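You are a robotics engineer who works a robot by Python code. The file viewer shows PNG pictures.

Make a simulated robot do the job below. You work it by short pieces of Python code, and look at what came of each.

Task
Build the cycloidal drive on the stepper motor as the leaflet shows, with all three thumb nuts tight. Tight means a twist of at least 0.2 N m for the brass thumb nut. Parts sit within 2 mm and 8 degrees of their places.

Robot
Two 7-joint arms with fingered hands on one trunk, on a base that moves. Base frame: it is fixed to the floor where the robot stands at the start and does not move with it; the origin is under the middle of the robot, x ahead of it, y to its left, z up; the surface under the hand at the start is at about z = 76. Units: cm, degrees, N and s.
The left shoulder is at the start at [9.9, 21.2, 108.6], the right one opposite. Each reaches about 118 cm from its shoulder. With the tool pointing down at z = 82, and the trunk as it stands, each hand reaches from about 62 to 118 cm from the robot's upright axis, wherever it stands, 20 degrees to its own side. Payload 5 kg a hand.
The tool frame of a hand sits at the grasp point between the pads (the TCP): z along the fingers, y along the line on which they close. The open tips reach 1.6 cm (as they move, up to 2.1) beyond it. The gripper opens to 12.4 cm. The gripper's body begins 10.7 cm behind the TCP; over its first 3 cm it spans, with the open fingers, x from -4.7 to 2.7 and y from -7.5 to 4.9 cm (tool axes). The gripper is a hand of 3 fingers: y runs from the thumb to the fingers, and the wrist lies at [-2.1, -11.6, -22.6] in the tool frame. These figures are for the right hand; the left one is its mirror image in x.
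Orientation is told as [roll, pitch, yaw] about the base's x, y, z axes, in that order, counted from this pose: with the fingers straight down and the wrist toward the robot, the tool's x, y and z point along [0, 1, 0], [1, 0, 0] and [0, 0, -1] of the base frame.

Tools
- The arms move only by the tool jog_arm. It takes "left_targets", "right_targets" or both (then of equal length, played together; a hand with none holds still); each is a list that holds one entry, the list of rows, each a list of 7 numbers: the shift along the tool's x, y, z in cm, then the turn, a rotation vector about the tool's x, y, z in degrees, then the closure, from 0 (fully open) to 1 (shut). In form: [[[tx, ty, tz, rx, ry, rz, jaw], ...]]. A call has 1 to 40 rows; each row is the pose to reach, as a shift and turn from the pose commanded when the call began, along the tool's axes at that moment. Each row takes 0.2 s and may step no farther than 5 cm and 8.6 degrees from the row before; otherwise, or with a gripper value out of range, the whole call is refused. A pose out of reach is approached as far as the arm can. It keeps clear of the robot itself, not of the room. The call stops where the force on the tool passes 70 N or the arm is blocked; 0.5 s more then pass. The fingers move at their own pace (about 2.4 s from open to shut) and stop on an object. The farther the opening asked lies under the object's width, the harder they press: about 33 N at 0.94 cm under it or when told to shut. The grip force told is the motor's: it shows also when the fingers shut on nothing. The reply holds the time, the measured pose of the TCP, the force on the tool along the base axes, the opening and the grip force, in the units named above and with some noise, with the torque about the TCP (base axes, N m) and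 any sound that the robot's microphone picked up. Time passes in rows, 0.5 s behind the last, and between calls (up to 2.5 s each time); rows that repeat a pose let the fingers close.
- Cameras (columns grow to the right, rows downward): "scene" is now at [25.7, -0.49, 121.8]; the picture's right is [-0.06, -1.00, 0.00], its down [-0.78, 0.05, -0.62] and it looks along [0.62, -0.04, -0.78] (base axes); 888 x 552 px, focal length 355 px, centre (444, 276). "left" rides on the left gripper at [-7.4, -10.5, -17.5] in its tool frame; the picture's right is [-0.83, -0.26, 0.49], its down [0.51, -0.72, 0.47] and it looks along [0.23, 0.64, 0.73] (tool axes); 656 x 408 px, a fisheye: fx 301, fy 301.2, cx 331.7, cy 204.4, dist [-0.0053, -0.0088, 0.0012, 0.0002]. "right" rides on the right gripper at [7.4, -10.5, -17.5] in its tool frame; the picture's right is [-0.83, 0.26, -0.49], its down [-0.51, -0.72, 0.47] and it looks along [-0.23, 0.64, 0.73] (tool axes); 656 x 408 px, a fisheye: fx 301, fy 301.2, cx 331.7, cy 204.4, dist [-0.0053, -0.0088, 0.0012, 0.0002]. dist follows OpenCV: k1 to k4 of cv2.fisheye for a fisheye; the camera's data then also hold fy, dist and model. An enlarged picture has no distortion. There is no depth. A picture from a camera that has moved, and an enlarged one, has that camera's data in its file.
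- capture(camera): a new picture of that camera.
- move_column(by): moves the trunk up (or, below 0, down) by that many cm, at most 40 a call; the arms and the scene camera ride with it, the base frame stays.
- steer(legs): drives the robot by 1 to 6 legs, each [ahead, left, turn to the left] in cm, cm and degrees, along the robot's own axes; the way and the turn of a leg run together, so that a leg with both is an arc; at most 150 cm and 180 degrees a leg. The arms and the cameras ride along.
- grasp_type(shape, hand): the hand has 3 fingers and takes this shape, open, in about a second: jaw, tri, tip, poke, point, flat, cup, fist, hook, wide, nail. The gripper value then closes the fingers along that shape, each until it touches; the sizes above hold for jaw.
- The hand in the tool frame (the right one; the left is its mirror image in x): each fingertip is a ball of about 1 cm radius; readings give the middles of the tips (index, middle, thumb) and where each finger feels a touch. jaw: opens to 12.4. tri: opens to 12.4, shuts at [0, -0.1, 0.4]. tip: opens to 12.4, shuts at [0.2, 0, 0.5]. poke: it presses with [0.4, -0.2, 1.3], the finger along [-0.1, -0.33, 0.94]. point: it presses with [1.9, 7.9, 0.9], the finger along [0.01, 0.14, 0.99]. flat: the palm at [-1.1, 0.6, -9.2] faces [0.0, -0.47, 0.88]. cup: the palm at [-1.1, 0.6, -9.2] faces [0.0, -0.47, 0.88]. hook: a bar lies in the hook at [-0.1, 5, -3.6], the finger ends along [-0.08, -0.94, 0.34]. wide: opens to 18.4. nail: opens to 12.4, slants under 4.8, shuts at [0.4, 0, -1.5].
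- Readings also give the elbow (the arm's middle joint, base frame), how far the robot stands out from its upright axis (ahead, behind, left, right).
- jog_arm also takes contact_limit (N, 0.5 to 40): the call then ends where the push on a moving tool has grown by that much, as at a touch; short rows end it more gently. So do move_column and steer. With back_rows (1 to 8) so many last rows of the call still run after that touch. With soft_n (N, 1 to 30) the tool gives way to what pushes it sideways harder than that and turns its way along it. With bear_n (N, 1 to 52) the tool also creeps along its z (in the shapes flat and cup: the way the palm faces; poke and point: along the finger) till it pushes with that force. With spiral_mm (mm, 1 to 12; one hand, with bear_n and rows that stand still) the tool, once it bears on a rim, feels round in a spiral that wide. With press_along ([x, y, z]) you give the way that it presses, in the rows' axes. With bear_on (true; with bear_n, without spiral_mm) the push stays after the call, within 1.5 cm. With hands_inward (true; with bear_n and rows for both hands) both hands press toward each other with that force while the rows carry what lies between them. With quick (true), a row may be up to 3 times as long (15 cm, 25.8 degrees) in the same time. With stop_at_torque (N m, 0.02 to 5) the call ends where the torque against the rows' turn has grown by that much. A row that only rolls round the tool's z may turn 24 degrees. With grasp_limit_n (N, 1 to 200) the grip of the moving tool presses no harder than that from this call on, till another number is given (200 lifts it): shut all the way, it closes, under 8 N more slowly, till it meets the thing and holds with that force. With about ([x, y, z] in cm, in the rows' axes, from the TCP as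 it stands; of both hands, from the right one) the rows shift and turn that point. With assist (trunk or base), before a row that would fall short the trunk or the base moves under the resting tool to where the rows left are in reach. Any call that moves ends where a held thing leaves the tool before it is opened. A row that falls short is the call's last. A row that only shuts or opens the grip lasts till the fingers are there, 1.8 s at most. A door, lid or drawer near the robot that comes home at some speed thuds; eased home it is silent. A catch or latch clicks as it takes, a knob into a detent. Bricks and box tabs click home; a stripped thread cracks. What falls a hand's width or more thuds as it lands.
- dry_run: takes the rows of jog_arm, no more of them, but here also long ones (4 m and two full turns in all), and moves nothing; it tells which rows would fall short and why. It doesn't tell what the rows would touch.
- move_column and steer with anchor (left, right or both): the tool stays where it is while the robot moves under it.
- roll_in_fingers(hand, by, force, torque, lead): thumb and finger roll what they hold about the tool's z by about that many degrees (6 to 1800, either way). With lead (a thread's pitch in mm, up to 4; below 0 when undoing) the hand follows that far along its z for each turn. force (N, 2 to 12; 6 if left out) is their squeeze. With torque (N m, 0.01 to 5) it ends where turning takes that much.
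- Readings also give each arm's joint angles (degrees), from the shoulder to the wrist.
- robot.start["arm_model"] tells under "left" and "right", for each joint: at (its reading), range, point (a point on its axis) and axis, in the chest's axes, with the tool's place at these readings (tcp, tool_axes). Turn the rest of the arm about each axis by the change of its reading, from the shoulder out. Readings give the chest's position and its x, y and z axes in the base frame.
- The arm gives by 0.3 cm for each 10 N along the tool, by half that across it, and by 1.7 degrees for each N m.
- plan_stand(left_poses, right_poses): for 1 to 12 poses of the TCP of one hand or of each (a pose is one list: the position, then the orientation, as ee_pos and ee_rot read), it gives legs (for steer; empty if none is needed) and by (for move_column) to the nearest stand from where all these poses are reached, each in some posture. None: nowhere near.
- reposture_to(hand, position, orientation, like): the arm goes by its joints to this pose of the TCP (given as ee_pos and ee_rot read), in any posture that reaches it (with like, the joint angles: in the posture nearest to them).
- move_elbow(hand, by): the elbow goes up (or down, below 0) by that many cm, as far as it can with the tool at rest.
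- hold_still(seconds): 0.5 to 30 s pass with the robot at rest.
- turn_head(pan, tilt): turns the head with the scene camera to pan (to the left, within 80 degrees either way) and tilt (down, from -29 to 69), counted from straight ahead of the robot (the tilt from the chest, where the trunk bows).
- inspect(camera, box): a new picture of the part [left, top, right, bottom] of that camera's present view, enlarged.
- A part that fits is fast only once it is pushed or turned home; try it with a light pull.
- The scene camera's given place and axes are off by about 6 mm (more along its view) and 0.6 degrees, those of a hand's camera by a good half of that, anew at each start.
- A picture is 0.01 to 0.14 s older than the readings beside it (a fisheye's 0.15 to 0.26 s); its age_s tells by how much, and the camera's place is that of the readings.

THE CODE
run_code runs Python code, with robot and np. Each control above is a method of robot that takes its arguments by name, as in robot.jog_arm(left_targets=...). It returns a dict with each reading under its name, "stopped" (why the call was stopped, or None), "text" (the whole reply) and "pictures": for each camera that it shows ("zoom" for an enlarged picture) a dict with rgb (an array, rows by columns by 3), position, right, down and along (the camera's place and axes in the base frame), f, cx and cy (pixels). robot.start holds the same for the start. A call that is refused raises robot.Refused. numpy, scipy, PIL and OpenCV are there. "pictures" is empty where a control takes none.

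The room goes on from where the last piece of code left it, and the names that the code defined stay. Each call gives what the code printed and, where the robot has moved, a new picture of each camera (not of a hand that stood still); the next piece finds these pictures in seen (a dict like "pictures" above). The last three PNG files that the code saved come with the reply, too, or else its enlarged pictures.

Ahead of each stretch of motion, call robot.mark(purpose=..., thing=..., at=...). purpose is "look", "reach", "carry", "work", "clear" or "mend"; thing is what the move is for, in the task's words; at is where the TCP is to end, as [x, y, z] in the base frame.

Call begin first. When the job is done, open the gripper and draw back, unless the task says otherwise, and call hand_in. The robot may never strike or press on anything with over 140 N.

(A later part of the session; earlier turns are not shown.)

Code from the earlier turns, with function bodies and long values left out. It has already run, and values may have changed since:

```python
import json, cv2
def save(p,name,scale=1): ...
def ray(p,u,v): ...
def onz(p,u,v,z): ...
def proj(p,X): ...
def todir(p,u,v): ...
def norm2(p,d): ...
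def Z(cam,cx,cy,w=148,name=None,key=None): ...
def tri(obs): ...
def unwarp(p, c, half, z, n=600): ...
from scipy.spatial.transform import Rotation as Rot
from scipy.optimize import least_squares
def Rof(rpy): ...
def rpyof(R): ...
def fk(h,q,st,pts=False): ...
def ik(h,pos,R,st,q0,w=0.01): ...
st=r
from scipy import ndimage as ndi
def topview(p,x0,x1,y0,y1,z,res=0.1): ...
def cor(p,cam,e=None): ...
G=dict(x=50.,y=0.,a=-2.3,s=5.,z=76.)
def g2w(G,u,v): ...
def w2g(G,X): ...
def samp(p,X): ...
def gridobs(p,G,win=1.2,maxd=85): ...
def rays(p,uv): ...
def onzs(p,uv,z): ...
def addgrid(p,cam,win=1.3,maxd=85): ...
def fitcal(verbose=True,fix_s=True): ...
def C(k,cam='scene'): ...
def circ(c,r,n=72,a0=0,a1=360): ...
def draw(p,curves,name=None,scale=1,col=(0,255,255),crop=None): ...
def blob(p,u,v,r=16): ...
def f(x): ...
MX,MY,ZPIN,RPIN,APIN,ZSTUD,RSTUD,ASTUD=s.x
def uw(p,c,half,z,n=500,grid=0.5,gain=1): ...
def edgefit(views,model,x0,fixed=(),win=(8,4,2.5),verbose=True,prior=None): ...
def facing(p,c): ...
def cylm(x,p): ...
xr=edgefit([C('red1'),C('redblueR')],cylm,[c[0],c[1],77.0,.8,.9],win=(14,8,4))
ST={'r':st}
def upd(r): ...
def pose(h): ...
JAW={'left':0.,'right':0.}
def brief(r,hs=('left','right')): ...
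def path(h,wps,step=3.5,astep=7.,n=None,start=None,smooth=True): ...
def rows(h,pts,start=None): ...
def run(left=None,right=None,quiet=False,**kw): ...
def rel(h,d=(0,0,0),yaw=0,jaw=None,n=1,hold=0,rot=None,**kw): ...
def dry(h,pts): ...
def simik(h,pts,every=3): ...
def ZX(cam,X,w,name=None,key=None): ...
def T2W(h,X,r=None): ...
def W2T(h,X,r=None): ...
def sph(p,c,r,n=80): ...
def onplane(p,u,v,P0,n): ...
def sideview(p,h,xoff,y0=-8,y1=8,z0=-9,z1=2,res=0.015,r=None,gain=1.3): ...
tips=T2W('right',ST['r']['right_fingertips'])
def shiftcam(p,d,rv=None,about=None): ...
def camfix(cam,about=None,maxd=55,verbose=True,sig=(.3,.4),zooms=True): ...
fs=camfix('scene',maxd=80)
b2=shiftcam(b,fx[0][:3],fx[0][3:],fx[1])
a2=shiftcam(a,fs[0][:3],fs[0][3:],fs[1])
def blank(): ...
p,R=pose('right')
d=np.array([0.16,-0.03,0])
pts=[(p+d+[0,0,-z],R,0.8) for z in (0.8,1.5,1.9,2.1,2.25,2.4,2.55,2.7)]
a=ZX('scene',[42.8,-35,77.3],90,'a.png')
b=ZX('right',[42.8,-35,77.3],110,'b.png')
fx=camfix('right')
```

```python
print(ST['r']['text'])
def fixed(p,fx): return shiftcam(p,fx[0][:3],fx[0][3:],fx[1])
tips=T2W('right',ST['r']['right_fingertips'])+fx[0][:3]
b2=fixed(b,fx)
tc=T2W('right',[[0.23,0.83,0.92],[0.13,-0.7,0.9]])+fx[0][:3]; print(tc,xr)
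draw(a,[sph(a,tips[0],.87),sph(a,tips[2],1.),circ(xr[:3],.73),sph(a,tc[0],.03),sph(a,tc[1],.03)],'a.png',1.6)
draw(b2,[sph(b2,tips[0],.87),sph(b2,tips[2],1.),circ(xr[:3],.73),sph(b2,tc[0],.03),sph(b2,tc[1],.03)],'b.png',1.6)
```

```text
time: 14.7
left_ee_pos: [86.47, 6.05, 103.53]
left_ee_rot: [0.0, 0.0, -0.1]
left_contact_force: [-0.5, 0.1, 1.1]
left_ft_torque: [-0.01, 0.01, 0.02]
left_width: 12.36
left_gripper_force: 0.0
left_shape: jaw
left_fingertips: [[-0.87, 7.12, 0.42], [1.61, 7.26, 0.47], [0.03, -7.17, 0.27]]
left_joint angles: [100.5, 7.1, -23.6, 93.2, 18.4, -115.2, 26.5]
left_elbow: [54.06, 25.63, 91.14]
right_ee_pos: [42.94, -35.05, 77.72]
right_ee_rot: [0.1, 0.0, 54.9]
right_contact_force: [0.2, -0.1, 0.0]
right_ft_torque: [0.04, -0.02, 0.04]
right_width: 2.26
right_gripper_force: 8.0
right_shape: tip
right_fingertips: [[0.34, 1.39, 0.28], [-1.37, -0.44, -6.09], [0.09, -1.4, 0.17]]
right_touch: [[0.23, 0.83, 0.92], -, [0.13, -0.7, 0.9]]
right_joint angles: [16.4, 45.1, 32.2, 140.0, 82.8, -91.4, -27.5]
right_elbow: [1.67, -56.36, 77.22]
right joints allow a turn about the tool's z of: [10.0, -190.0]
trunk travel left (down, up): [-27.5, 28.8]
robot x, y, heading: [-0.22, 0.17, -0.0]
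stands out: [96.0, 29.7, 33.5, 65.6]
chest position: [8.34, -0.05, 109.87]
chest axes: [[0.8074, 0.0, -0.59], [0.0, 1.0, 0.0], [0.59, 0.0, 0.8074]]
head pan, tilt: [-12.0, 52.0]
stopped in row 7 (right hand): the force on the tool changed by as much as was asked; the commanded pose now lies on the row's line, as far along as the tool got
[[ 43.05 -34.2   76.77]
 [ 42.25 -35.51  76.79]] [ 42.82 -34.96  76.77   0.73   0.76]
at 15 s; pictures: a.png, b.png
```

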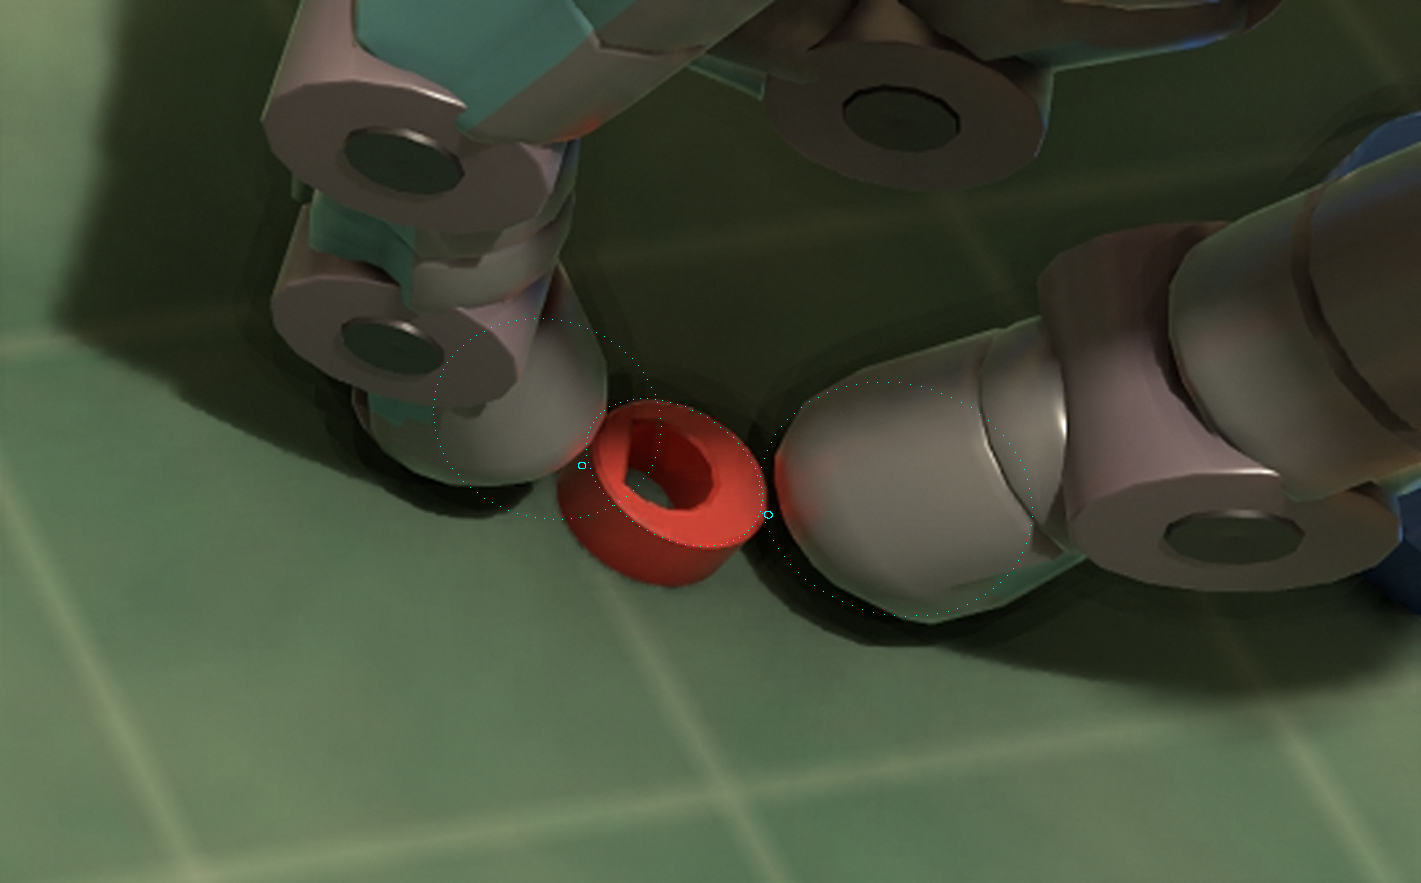

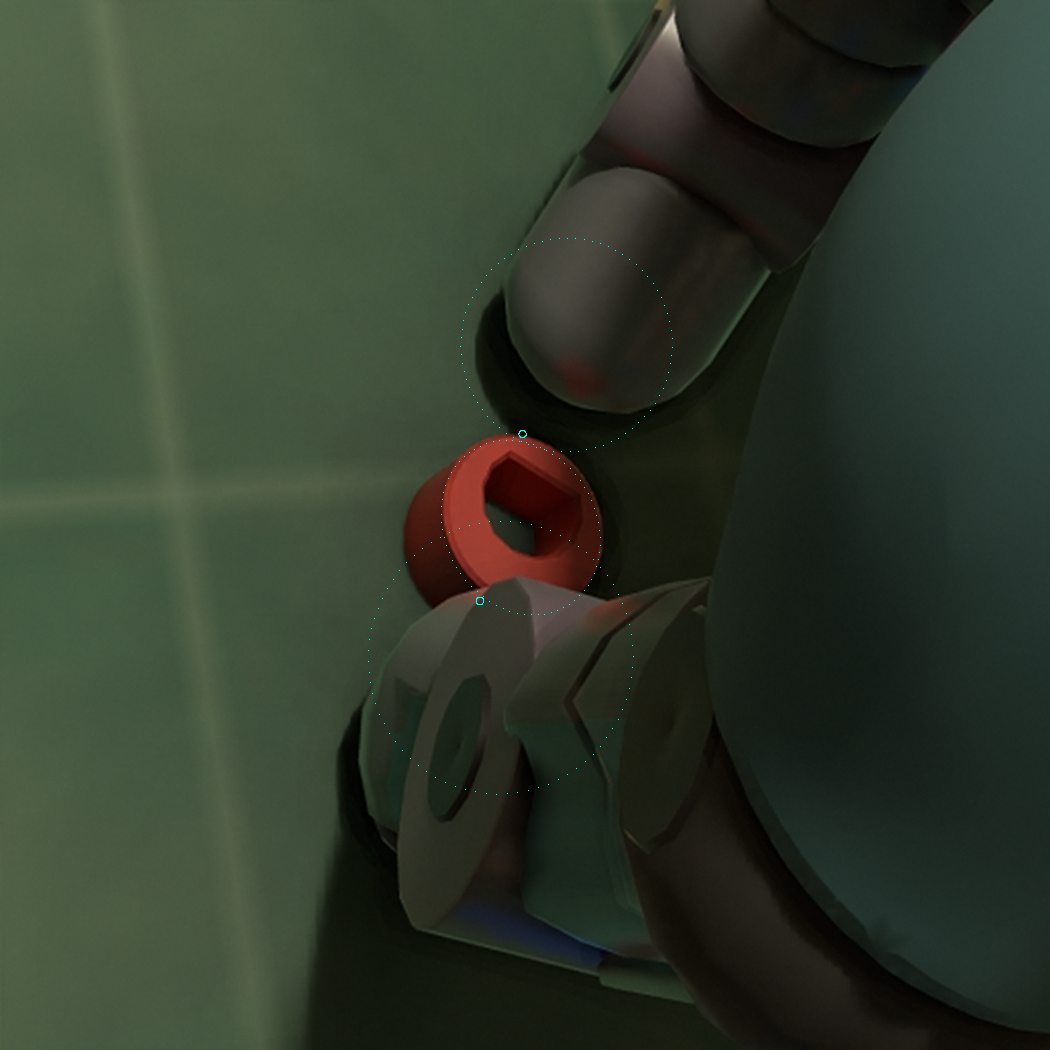

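```python
r=rel('right',(0,0,0),jaw=0.73,n=1,hold=1)
p,R=pose('right')
pts=[(p+[0,0,-z],R,0.73) for z in (0.12,0.24,0.32,0.4,0.48,0.56,0.64)]
r=run(right=pts,contact_limit=2)
a=ZX('scene',[42.8,-35,77.3],90,'a.png'); b=ZX('right',[42.8,-35,77.3],110,'b.png')
```

```text
t 16.6 stopped: None
right pos [42.98, -35.1, 77.71] rot [0.1, 0.0, 54.9] F [-1.2, -0.6, 0.5] T [0.03, 0.0, -0.01] w 3.33 g 0.0
   tips [[0.13, 2.65, 0.44], [-1.29, -0.37, -5.71], [-0.03, -2.72, 0.2]] q [16.4, 45.1, 32.2, 140.0, 82.9, -91.4, -27.5] elbow [1.67, -56.36, 77.22]
   left_mean force : [-0.24, 0.08, -0.02]
   right_mean force : [-0.15, -0.34, 0.9]
   right_touch : [[0.52, 2.82, 1.72], None, None]
   right joints allow a turn about the tool's z of : [10.0, -190.0]
t 17.6 stopped: stopped in row 3 (right hand): the force on the tool changed by as much as was asked; the commanded pose now lies on the row's line, as far along as the tool got
right pos [42.99, -35.06, 77.71] rot [0.1, 0.0, 54.9] F [0.3, -0.1, 1.4] T [0.03, -0.03, -0.03] w 3.37 g 0.1
   tips [[0.13, 2.65, 0.44], [-1.29, -0.37, -5.71], [-0.03, -2.72, 0.2]] q [16.4, 45.1, 32.2, 140.0, 82.9, -91.4, -27.4] elbow [1.67, -56.36, 77.22]
   right_touch : [[0.53, 2.94, 1.67], None, None]
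   right joints allow a turn about the tool's z of : [10.0, -190.0]
   stopped in row 3 (right hand) : the force on the tool changed by as much as was asked; the commanded pose now lies on the row's line, as far along as the tool got
at 18 s; pictures: scene, right, a.png, b.png
```

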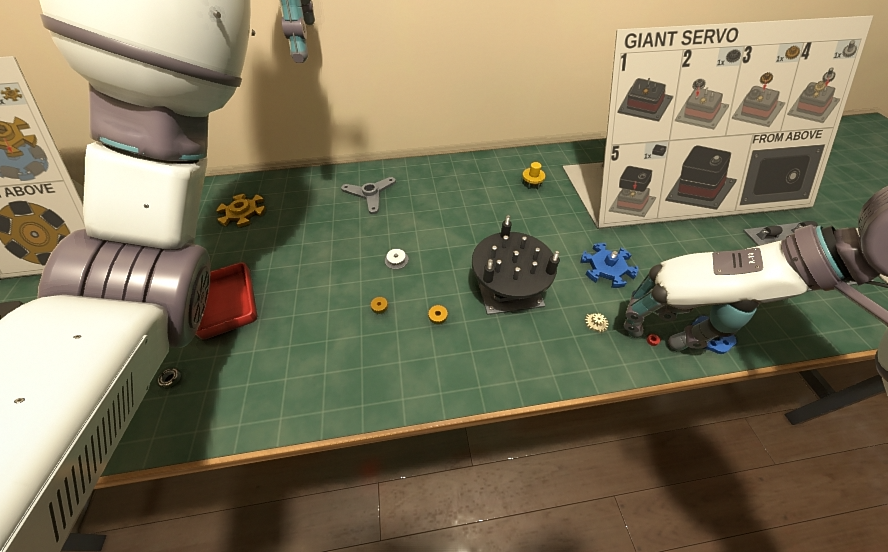

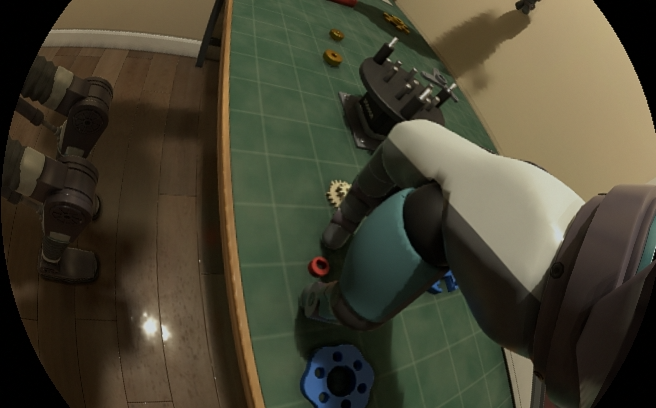

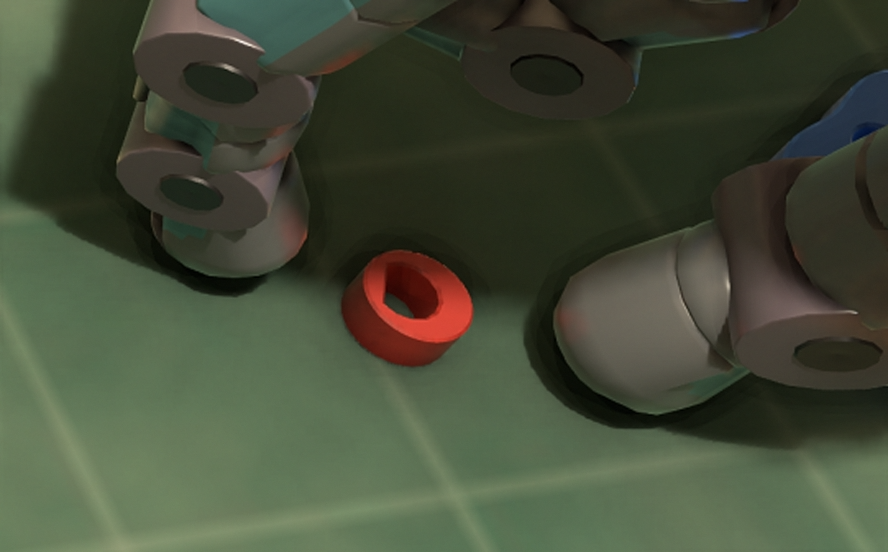

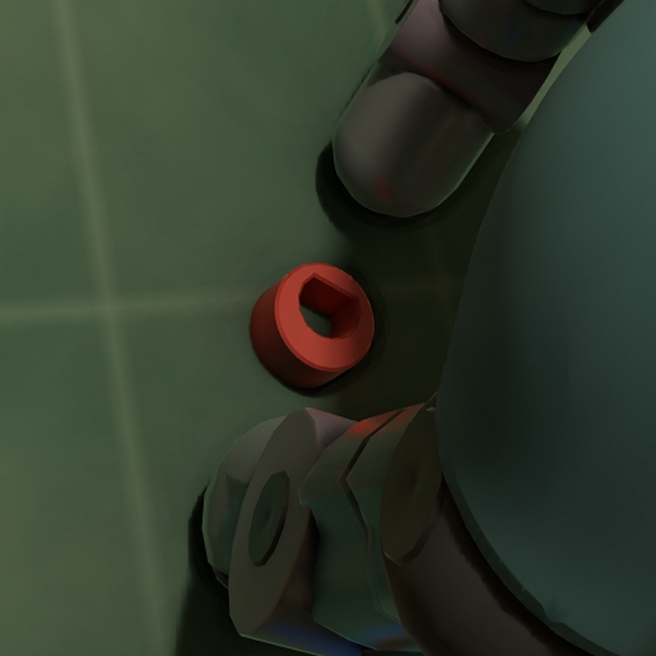

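```python
r=rel('right',(0,0,2.2),n=2,quiet=True)
r=upd(robot.grasp_type(shape='nail',hand='right')); JAW['right']=0
p,R=pose('right')
xt,yt=R[:,0],R[:,1]
tgt=np.array([42.85,-34.9,0])-0.4*xt+0.1*yt
pts=[(np.r_[tgt[:2],z],R,0.79) for z in (79.8,79.7,79.6,79.5,79.4,79.3,79.1,78.8,78.4,78.0,77.6,77.3)]
r=run(right=pts)
a=ZX('scene',[42.8,-35,77.5],100,'a.png'); b=ZX('right',[42.8,-35,77.5],110,'b.png')
x1=edgefit([a],cylm,xr,fixed=(2,3,4))
tips=T2W('right',ST['r']['right_fingertips']); print(tips, W2T('right',x1[:3]))
```

```text
t 22.2 stopped: None
right pos [42.99, -35.45, 77.55] rot [-0.1, 0.0, 55.3] F [-0.5, -0.8, -0.1] T [-0.02, -0.03, 0.02] w 2.66 g 0.1
   tips [[0.5, 2.38, -1.55], [-1.29, -0.37, -5.71], [0.29, -2.3, -1.76]] q [15.9, 45.5, 32.4, 139.5, 83.2, -91.1, -28.4] elbow [1.63, -56.67, 77.27]
   right joints allow a turn about the tool's z of : [10.0, -190.0]
fit [ 42.81 -34.91  76.77   0.73   0.76] n 85 med 0.36
[[ 43.93 -33.21  79.1 ]
 [ 43.83 -36.48  83.26]
 [ 41.44 -37.17  79.31]] [0.45 0.34 0.78]
at 22 s; pictures: scene, right, a.png, b.png
```

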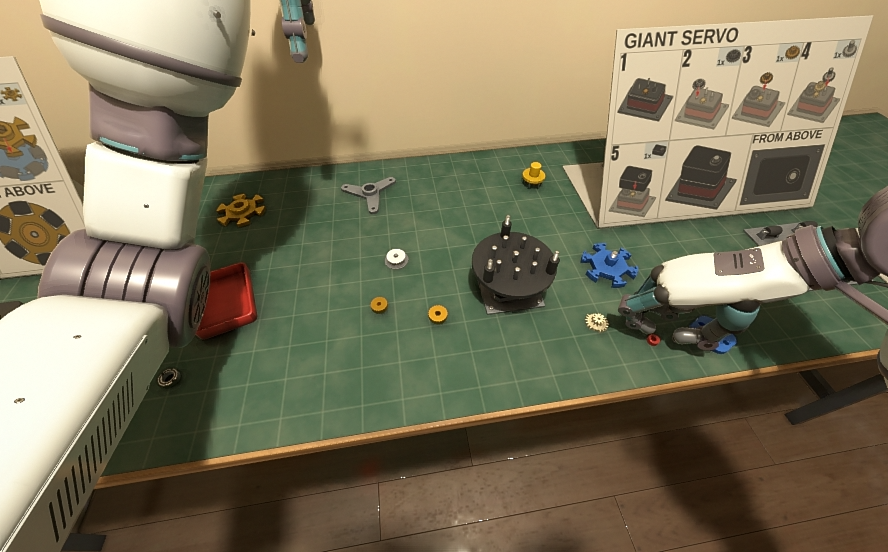

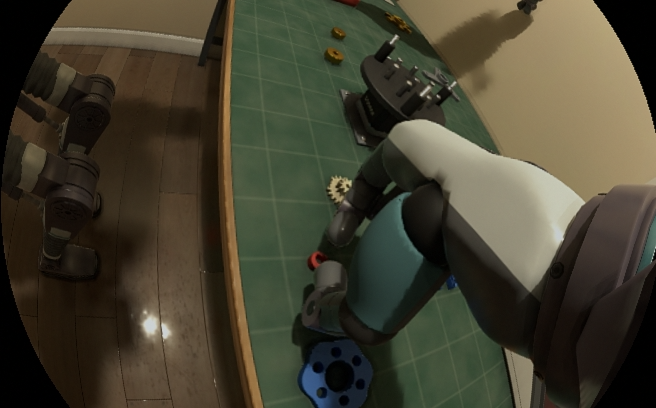

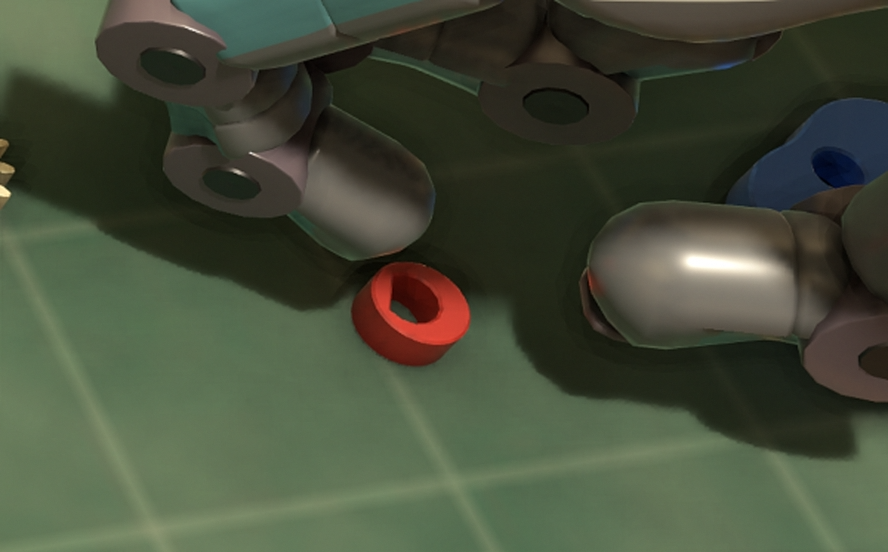

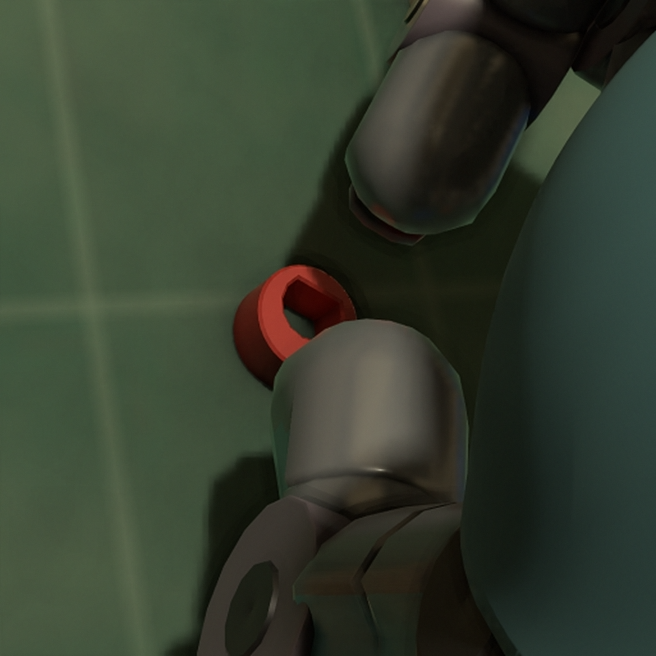

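```python
p,R=pose('right'); d=0.05*R[:,0]+0.3*R[:,1]
pts=[(p+d+[0,0,-z],R,0.79) for z in (0.4,0.8,1.1,1.3,1.45,1.6,1.75,1.9,2.05,2.2,2.35)]
r=run(right=pts,contact_limit=2)
a=ZX('scene',[42.8,-35,77],100,'a.png'); b=ZX('right',[42.8,-35,77],110,'b.png')
x1=edgefit([a],cylm,x1,fixed=(2,3,4))
print(W2T('right',x1[:3]))
```

```text
t 24.8 stopped: stopped in row 10 (right hand): the force on the tool changed by as much as was asked; the commanded pose now lies on the row's line, as far along as the tool got
right pos [43.33, -34.97, 75.54] rot [-0.1, 0.0, 55.3] F [0.8, -0.5, 2.1] T [0.05, -0.01, -0.02] w 2.65 g 0.1
   tips [[0.5, 2.38, -1.55], [-1.29, -0.37, -5.71], [0.25, -2.4, -1.59]] q [15.4, 44.0, 30.2, 138.8, 80.6, -90.1, -30.0] elbow [1.23, -55.82, 76.55]
   right_touch : [[1.02, 1.7, -0.45], None, None]
   right joints allow a turn about the tool's z of : [10.0, -190.0]
   stopped in row 10 (right hand) : the force on the tool changed by as much as was asked; the commanded pose now lies on the row's line, as far along as the tool got
fit [ 42.82 -34.9   76.77   0.73   0.76] n 84 med 0.38
[ 0.46 -0.24 -1.23]
at 25 s; pictures: scene, right, a.png, b.png
```

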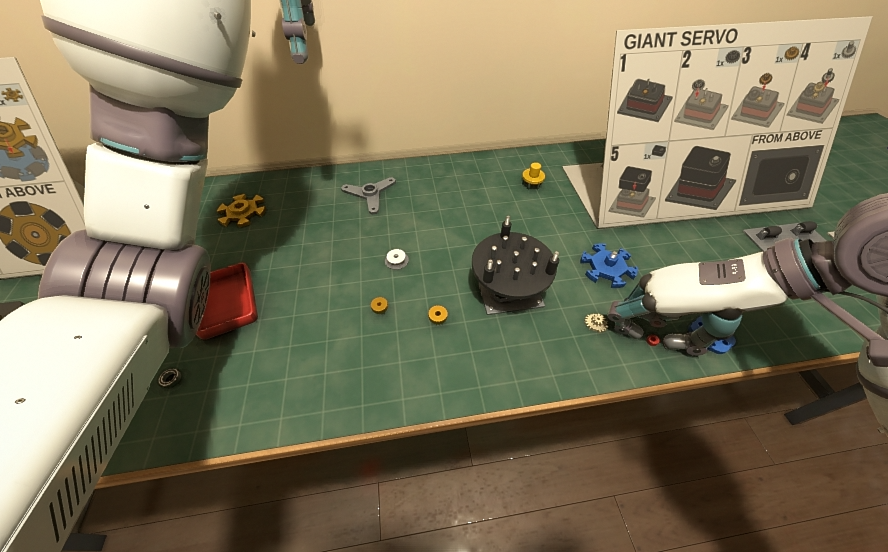

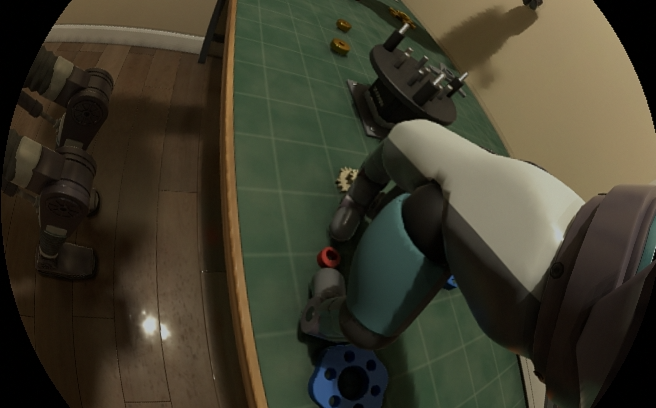

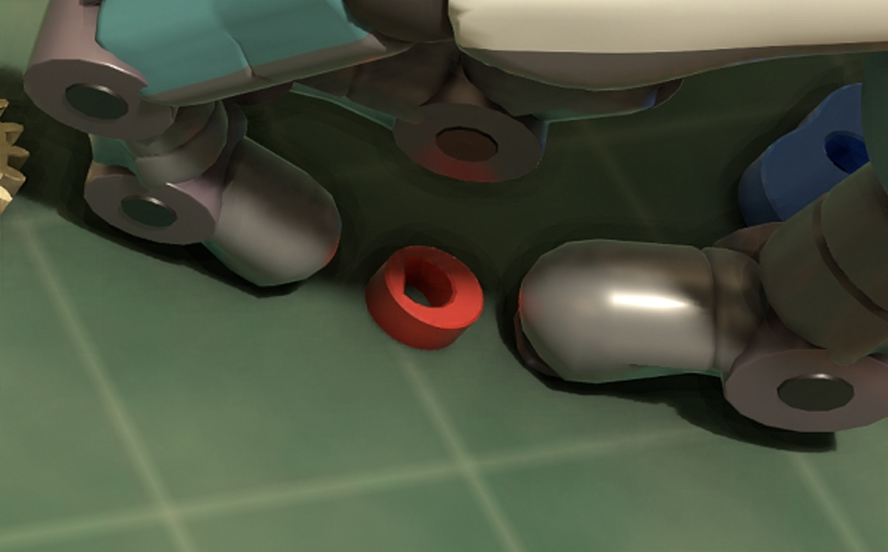

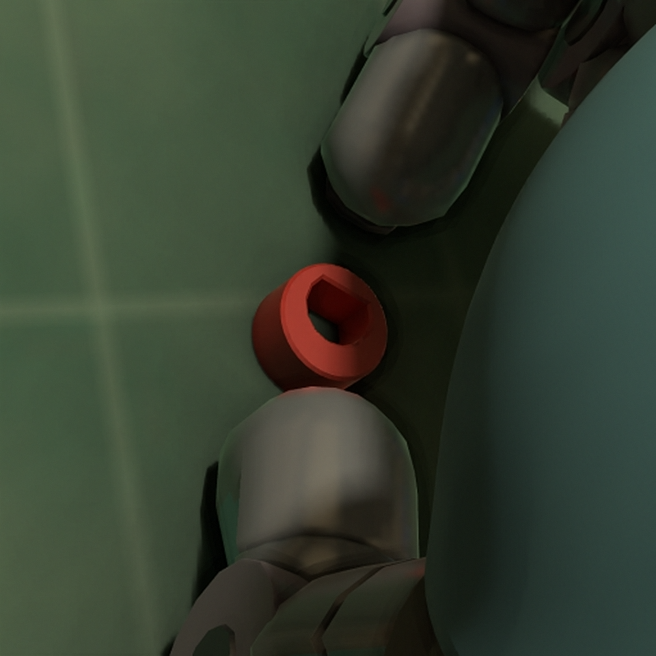

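```python
p,R=pose('right'); d=-0.2*R[:,1]
r=run(right=[(p+d,R,0.79),(p+d,R,1.0),(p+d,R,1.0)],grasp_limit_n=5,bear_n=3)
a=ZX('scene',[42.8,-35,77],100,'a.png')
robot.mark(purpose='carry',thing='red cam',at=[56.7,-18.1,82.9])
r=rel('right',(0,0,2.4),n=3)
a=ZX('scene',[42.8,-35,79],100,'b.png'); b=ZX('right',[42.8,-35,79],110,'c.png')
```

```text
t 26.9 stopped: None
right pos [43.32, -35.17, 75.48] rot [-0.1, 0.0, 55.3] F [0.2, 0.4, 2.8] T [-0.03, 0.02, 0.0] w 0.8 g 4.8
   tips [[0.62, 1.22, -1.45], [-1.17, -0.36, -6.52], [0.21, -1.65, -1.63]] q [15.1, 43.9, 30.6, 138.8, 80.8, -90.2, -30.3] elbow [0.78, -55.62, 76.61]
   left_mean force : [0.05, -0.24, 0.08]
   right_mean force : [0.67, 0.25, 2.17]
   right_touch : [[0.63, 0.49, -1.1], None, [0.34, -0.95, -1.22]]
   right joints allow a turn about the tool's z of : [10.0, -190.0]
t 27.9 stopped: None
right pos [43.27, -35.06, 77.94] rot [-0.1, 0.1, 55.4] F [-0.2, -0.5, -0.9] T [0.0, -0.01, 0.0] w 0.57 g 5.1
   tips [[0.62, 1.22, -1.45], [-1.18, -0.27, -6.92], [0.34, -1.67, -1.54]] q [16.8, 45.9, 31.6, 139.6, 83.1, -91.1, -27.7] elbow [2.61, -56.84, 77.64]
   right_touch : [[0.51, 0.54, -0.67], None, [0.4, -0.86, -0.6]]
   right joints allow a turn about the tool's z of : [10.0, -190.0]
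at 28 s; pictures: scene, right, a.png, b.png, c.png
```

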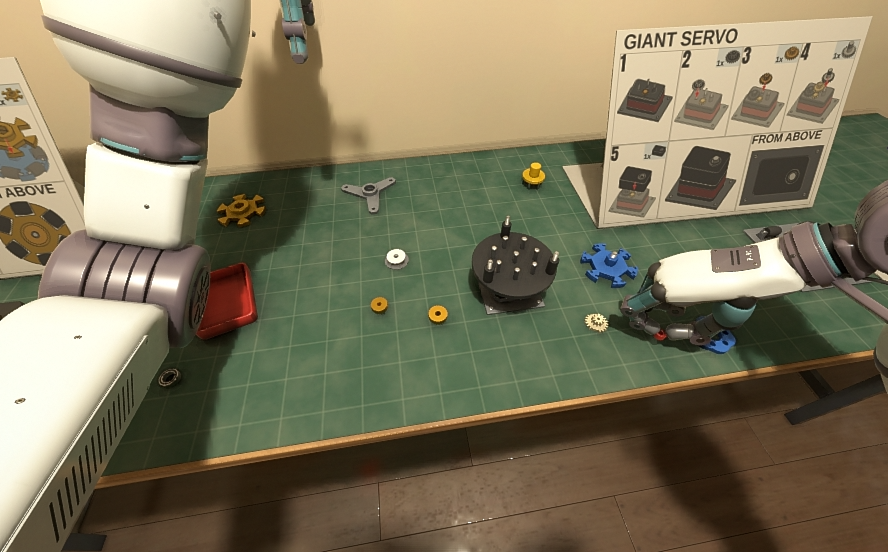

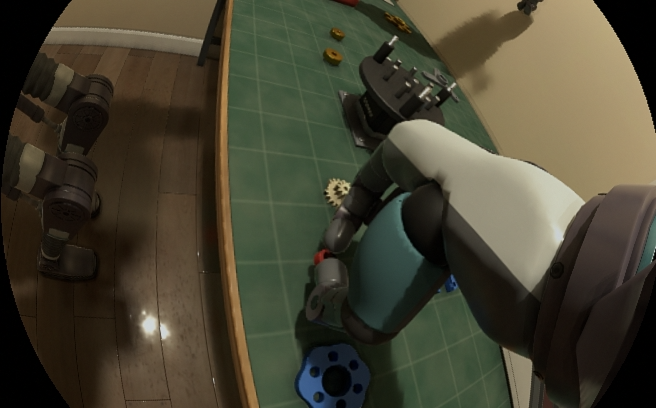

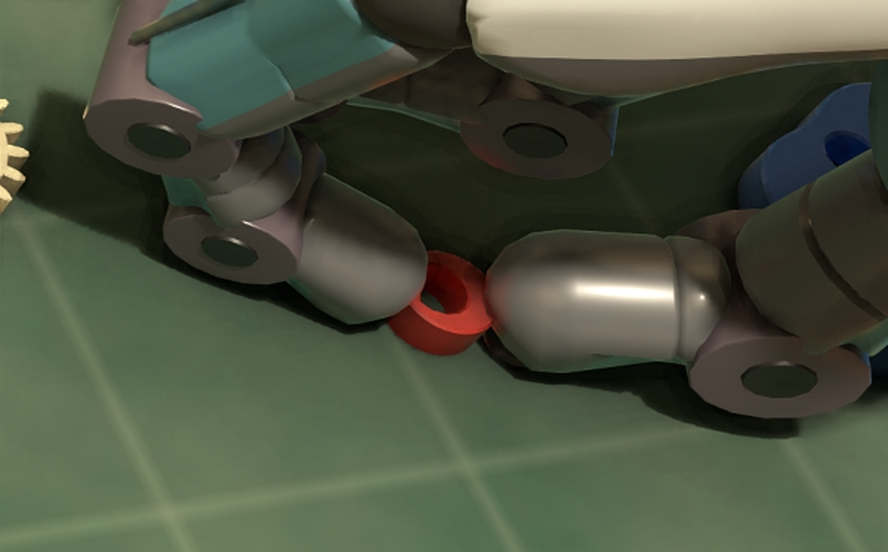

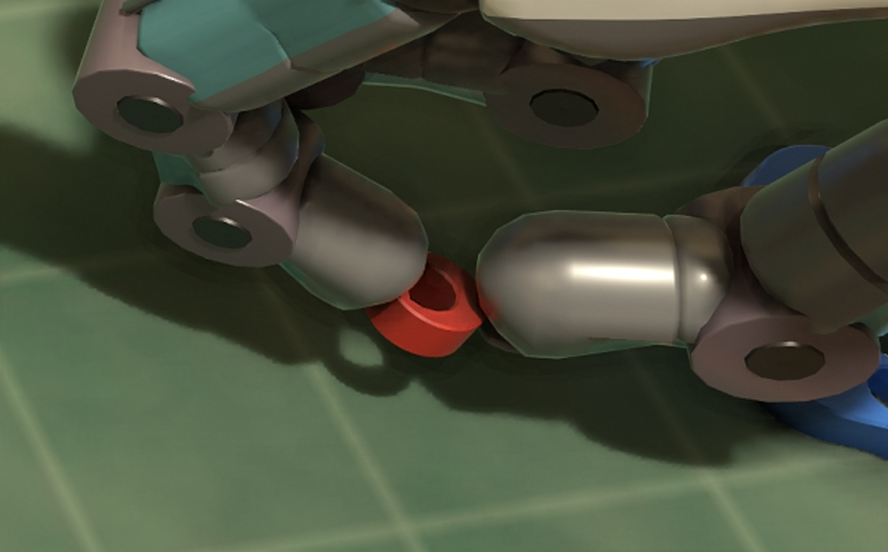

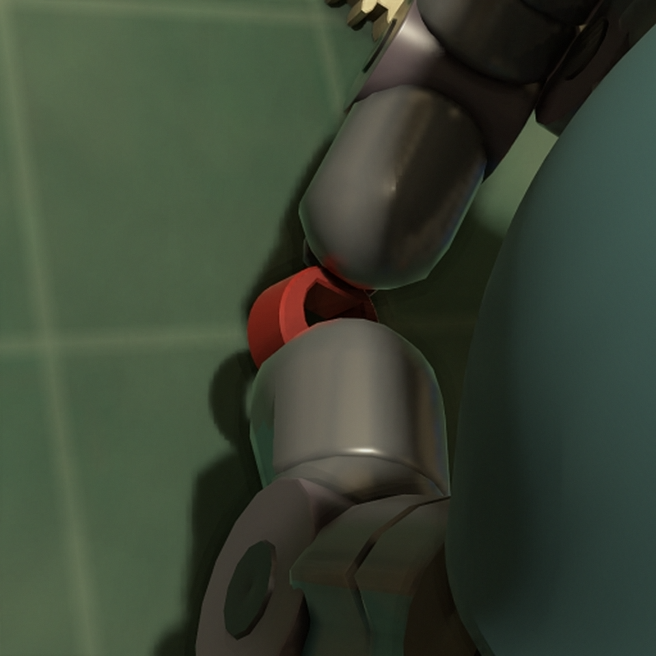

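```python
def partR(x): return Rot.from_rotvec(np.radians([x[3],x[4],0])).as_matrix()@Rot.from_euler('z',x[5],degrees=True).as_matrix()
def place(x,X): return np.array(x[:3])+np.array(X)@partR(x).T
def arc_facing(x,p,z,r,half=75,n=30,c=(0,0),back=False):
    d=partR(x).T@(p['position']-np.array(x[:3])); a=np.degrees(np.arctan2(d[1],d[0]))+(180 if back else 0)
    return circ([c[0],c[1],z],r,n,a-half,a+half)
def sides(x,p,z0,z1,r,n=8):
    d=partR(x).T@(p['position']-np.array(x[:3])); a=np.arctan2(d[1],d[0]); out=[]
    for s in (-1,1):
        out.append(np.stack([np.full(n,r*np.cos(a+s*np.pi/2)),np.full(n,r*np.sin(a+s*np.pi/2)),np.linspace(z0,z1,n)],1))
    return out
ECC=0.14
def cam_curves(x,p,sgn=1):
    # origin: middle of the top face; +x: normal of the flat
    e=ECC*sgn; rb=0.425; fl=0.29; h=np.sqrt(rb*rb-fl*fl); a=np.degrees(np.arccos(fl/rb))
    cs=[circ([0,0,-0.015],.725,60),arc_facing(x,p,-.76,.715),circ([e,0,-0.025],rb,36,a+8,352-a),np.stack([np.full(14,e+fl),np.linspace(-h*.8,h*.8,14),np.full(14,-0.025)],1)]+sides(x,p,-.1,-.68,.73)
    return [place(x,c) for c in cs]
def fitpart(views,model,x0,masks=None,fixed=(),win=(10,6,3),verbose=True,prior=None,show=None,scale=1):
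    x=np.array(x0,float); free=[i for i in range(len(x)) if i not in fixed]
    ims=[ndi.gaussian_filter(p['rgb'].astype(np.float32),(1,1,0)) for p in views]
    for w in list(win)+[win[-1]]:
        data=[]
        for vi,p in enumerate(views):
            im=ims[vi]; D=[]
            for X in model(x,p):
                uv=proj(p,X); t=np.gradient(uv,axis=0); t/=np.linalg.norm(t,axis=1)[:,None]+1e-9; n=np.stack([-t[:,1],t[:,0]],1)
                s=np.arange(-w-1,w+1.01,0.5); Q=uv[:,None]+n[:,None]*s[None,:,None]-0.5
                o=np.stack([ndi.map_coordinates(im[...,k],[Q[...,1],Q[...,0]],order=1,mode='nearest') for k in range(3)],-1)
                g=np.linalg.norm(np.gradient(o,axis=1),axis=2); k=2+np.argmax(g[:,2:-2],1); ii=np.arange(len(k))
                a,b,c=g[ii,k-1],g[ii,k],g[ii,k+1]; ok=(b>=a)&(b>=c)&(b>1.0)
                ok&=(uv[:,0]>2)&(uv[:,1]>2)&(uv[:,0]<im.shape[1]-2)&(uv[:,1]<im.shape[0]-2)
                d=s[k]+np.clip(0.25*(a-c)/np.minimum(a-2*b+c,-1e-6),-.5,.5); e=uv+n*d[:,None]
                if masks is not None and masks[vi] is not None:
                    ok&=masks[vi][np.clip(e[:,1].astype(int),0,im.shape[0]-1),np.clip(e[:,0].astype(int),0,im.shape[1]-1)]
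                D.append((e,n,ok))
            data.append(D)
        def f(y):
            z=x.copy(); z[free]=y; res=[]
            for p,D in zip(views,data):
                for X,(e,n,ok) in zip(model(z,p),D): res.append((((proj(p,X)-e)*n).sum(1))[ok])
            if prior is not None: res.append(prior(z))
            return np.concatenate(res)
        s=least_squares(f,x[free],loss='cauchy',f_scale=max(0.8,w/4)); x[free]=s.x
    if verbose:
        try: sd=np.sqrt(np.diag(np.linalg.inv(s.jac.T@s.jac)))
        except Exception: sd=None
        print('fit',x.round(3),'n',len(s.fun),'med',np.median(np.abs(s.fun)).round(2),'sd',sd)
    if show:
        out=[]
        for p,D in zip(views,data):
            im=draw(p,model(x,p),scale=scale)
            for e,n,ok in D:
                for u,v in e[ok]*scale-.5: cv2.circle(im,(int(round(u)),int(round(v))),1,(255,255,0),-1)
            out.append(im)
        H=max(i.shape[0] for i in out); save(np.hstack([np.pad(i,((0,H-i.shape[0]),(0,0),(0,0))) for i in out]),show)
    return x
def polymask(p,polys,inv=True):
    m=np.zeros(p['rgb'].shape[:2],np.uint8)
    for pl in polys: cv2.fillPoly(m,[np.int32(pl)],1)
    return m==0 if inv else m>0
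fx=camfix('right'); fs=camfix('scene',maxd=80)
c=T2W('right',[0.45,-0.17,-0.9])
a=fixed(ZX('scene',c,40,'a.png'),fs); b=fixed(ZX('right',c,50,'b.png'),fx)
```

```text
right fix [-0.09  0.02 -0.36 -0.03  0.04 -0.14] n 84 med 1.03 sd [0.01 0.02 0.02 0.03 0.07 0.03]
scene fix [-0.01  0.01  0.01 -0.    0.02  0.  ] n 462 med 0.8 sd [0.01 0.01 0.01 0.02 0.03 0.02]
at 28 s; pictures: a.png, b.png
```

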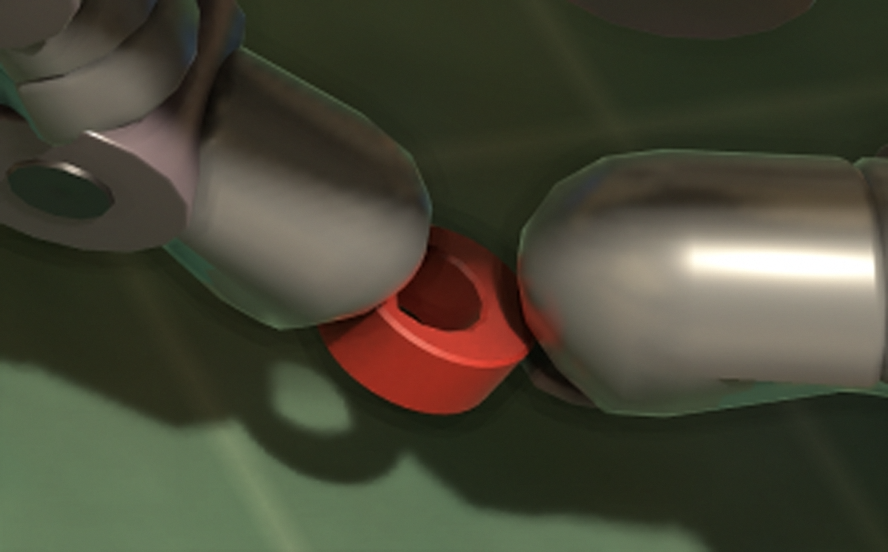

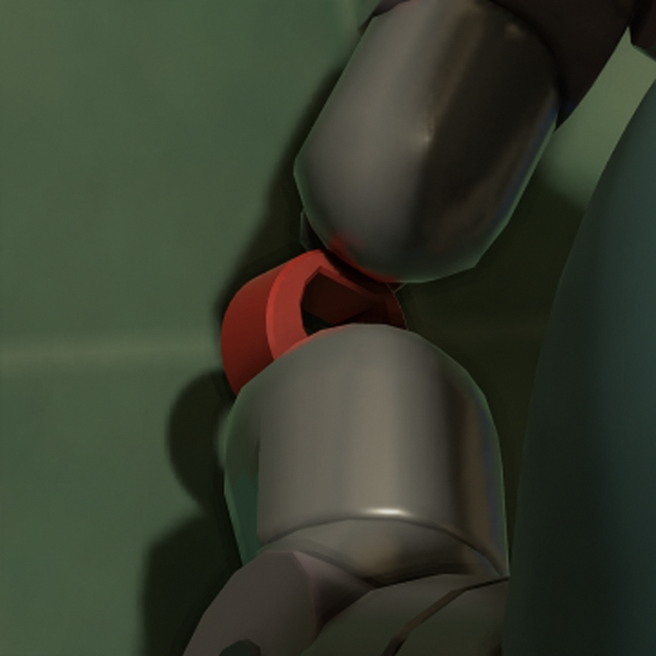

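```python
def redmask(p,dil=4):
    im=p['rgb'].astype(float); m=(im[...,0]>1.9*im[...,1])&(im[...,0]>40)
    return ndi.binary_dilation(ndi.binary_opening(m,iterations=1),iterations=dil)
ma=redmask(a)&polymask(a,[[(436,200),(436,250),(415,285),(385,312),(320,330),(300,200)],[(512,230),(514,300),(530,345),(600,400),(600,230)]])
mb=redmask(b)&polymask(b,[[(300,200),(330,260),(375,287),(420,290),(420,200)],[(225,400),(270,355),(330,320),(410,320),(410,420)]])
c=T2W('right',[0.45,-0.17,-1.2])+fx[0][:3]
xc=fitpart([a,b],cam_curves,[*c,0,0,50],[ma,mb],win=(24,14,8,4),show='a.png')
print('axis in tool',Rof(ST['r']['right_ee_rot']).T@partR(xc)[:,2],'centre',W2T('right',xc[:3]-fx[0][:3]))
```

```text
fit [ 42.76 -35.02  78.67   5.04   3.03  55.8 ] n 116 med 0.51 sd [0.   0.   0.   0.34 0.37 1.56]
axis in tool [-0.1  -0.04 -0.99] centre [ 0.35 -0.22 -1.1 ]
at 28 s; pictures: a.png
```

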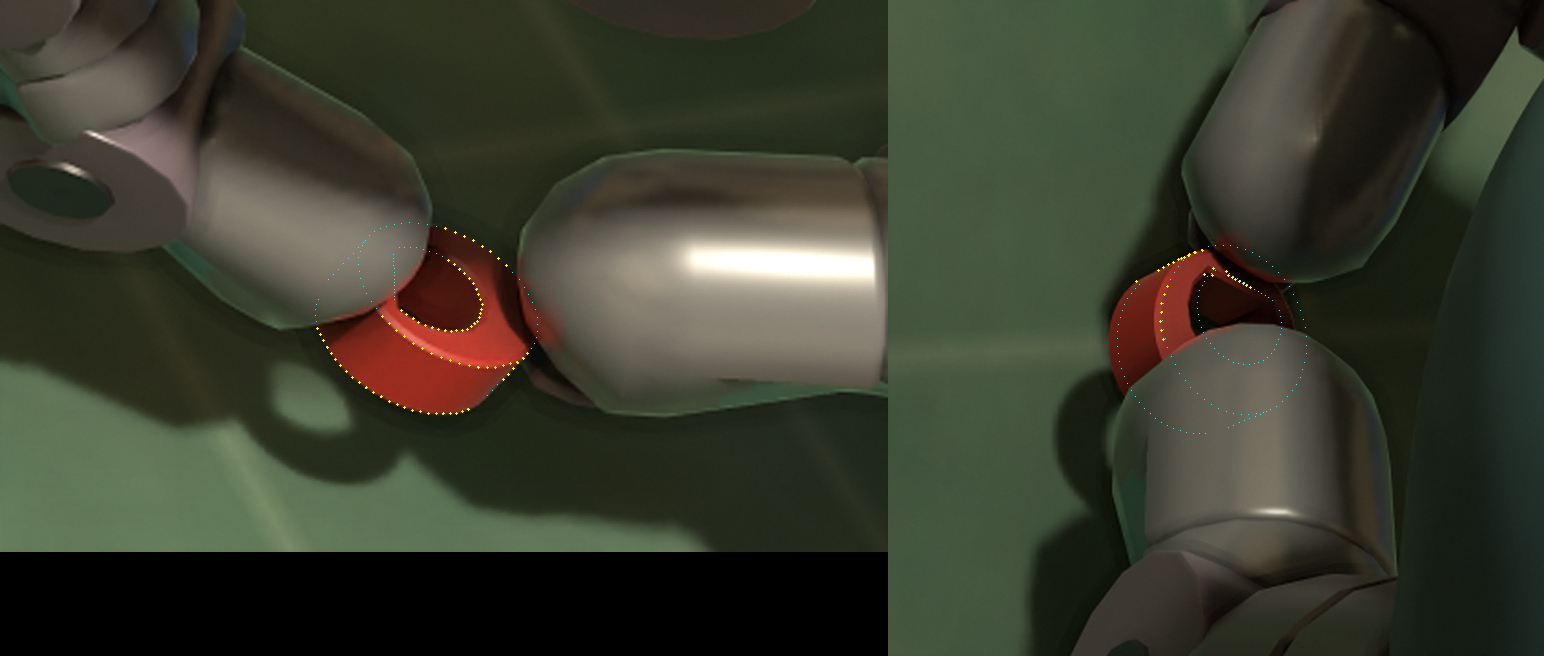

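```python
def cam_curves(x,p,sgn=1):
    e=ECC*sgn; rb=0.425; fl=0.29; h=np.sqrt(rb*rb-fl*fl); a=np.degrees(np.arccos(fl/rb))
    cs=[arc_facing(x,p,-.02,.715,80,30,back=True),arc_facing(x,p,-.045,.73,70,20),arc_facing(x,p,-.76,.715),circ([e,0,-0.025],rb,36,a+8,352-a),np.stack([np.full(14,e+fl),np.linspace(-h*.8,h*.8,14),np.full(14,-0.03)],1)]+sides(x,p,-.1,-.68,.73)
    return [place(x,c) for c in cs]
x0=fitpart([C('red1'),C('redblueR')],cam_curves,[*xr[:3],0,0,50],win=(8,4,3))
dv=ray(a,440,300)
for k in (0.08,0.14):
    xc2=fitpart([a,b],cam_curves,np.r_[xc[:3]+k*dv,xc[3:]],[ma,mb],win=(6,4,3),show='a.png',scale=1.25)
print('axis in tool',Rof(ST['r']['right_ee_rot']).T@partR(xc2)[:,2],'centre',W2T('right',xc2[:3]-fx[0][:3]))
```

```text
fit [ 42.78 -34.94  76.84   1.59   0.75  50.12] n 287 med 0.8 sd [0.01 0.02 0.03 0.46 0.46 0.9 ]
fit [ 42.77 -35.03  78.67   5.83   4.64  60.02] n 108 med 0.44 sd [0.   0.   0.   0.47 0.4  1.43]
fit [ 42.8  -35.08  78.6    5.58   4.73  60.38] n 98 med 0.37 sd [0.   0.   0.   0.54 0.42 1.29]
axis in tool [-0.12 -0.03 -0.99] centre [ 0.29 -0.25 -1.03]
at 28 s; pictures: a.png
```

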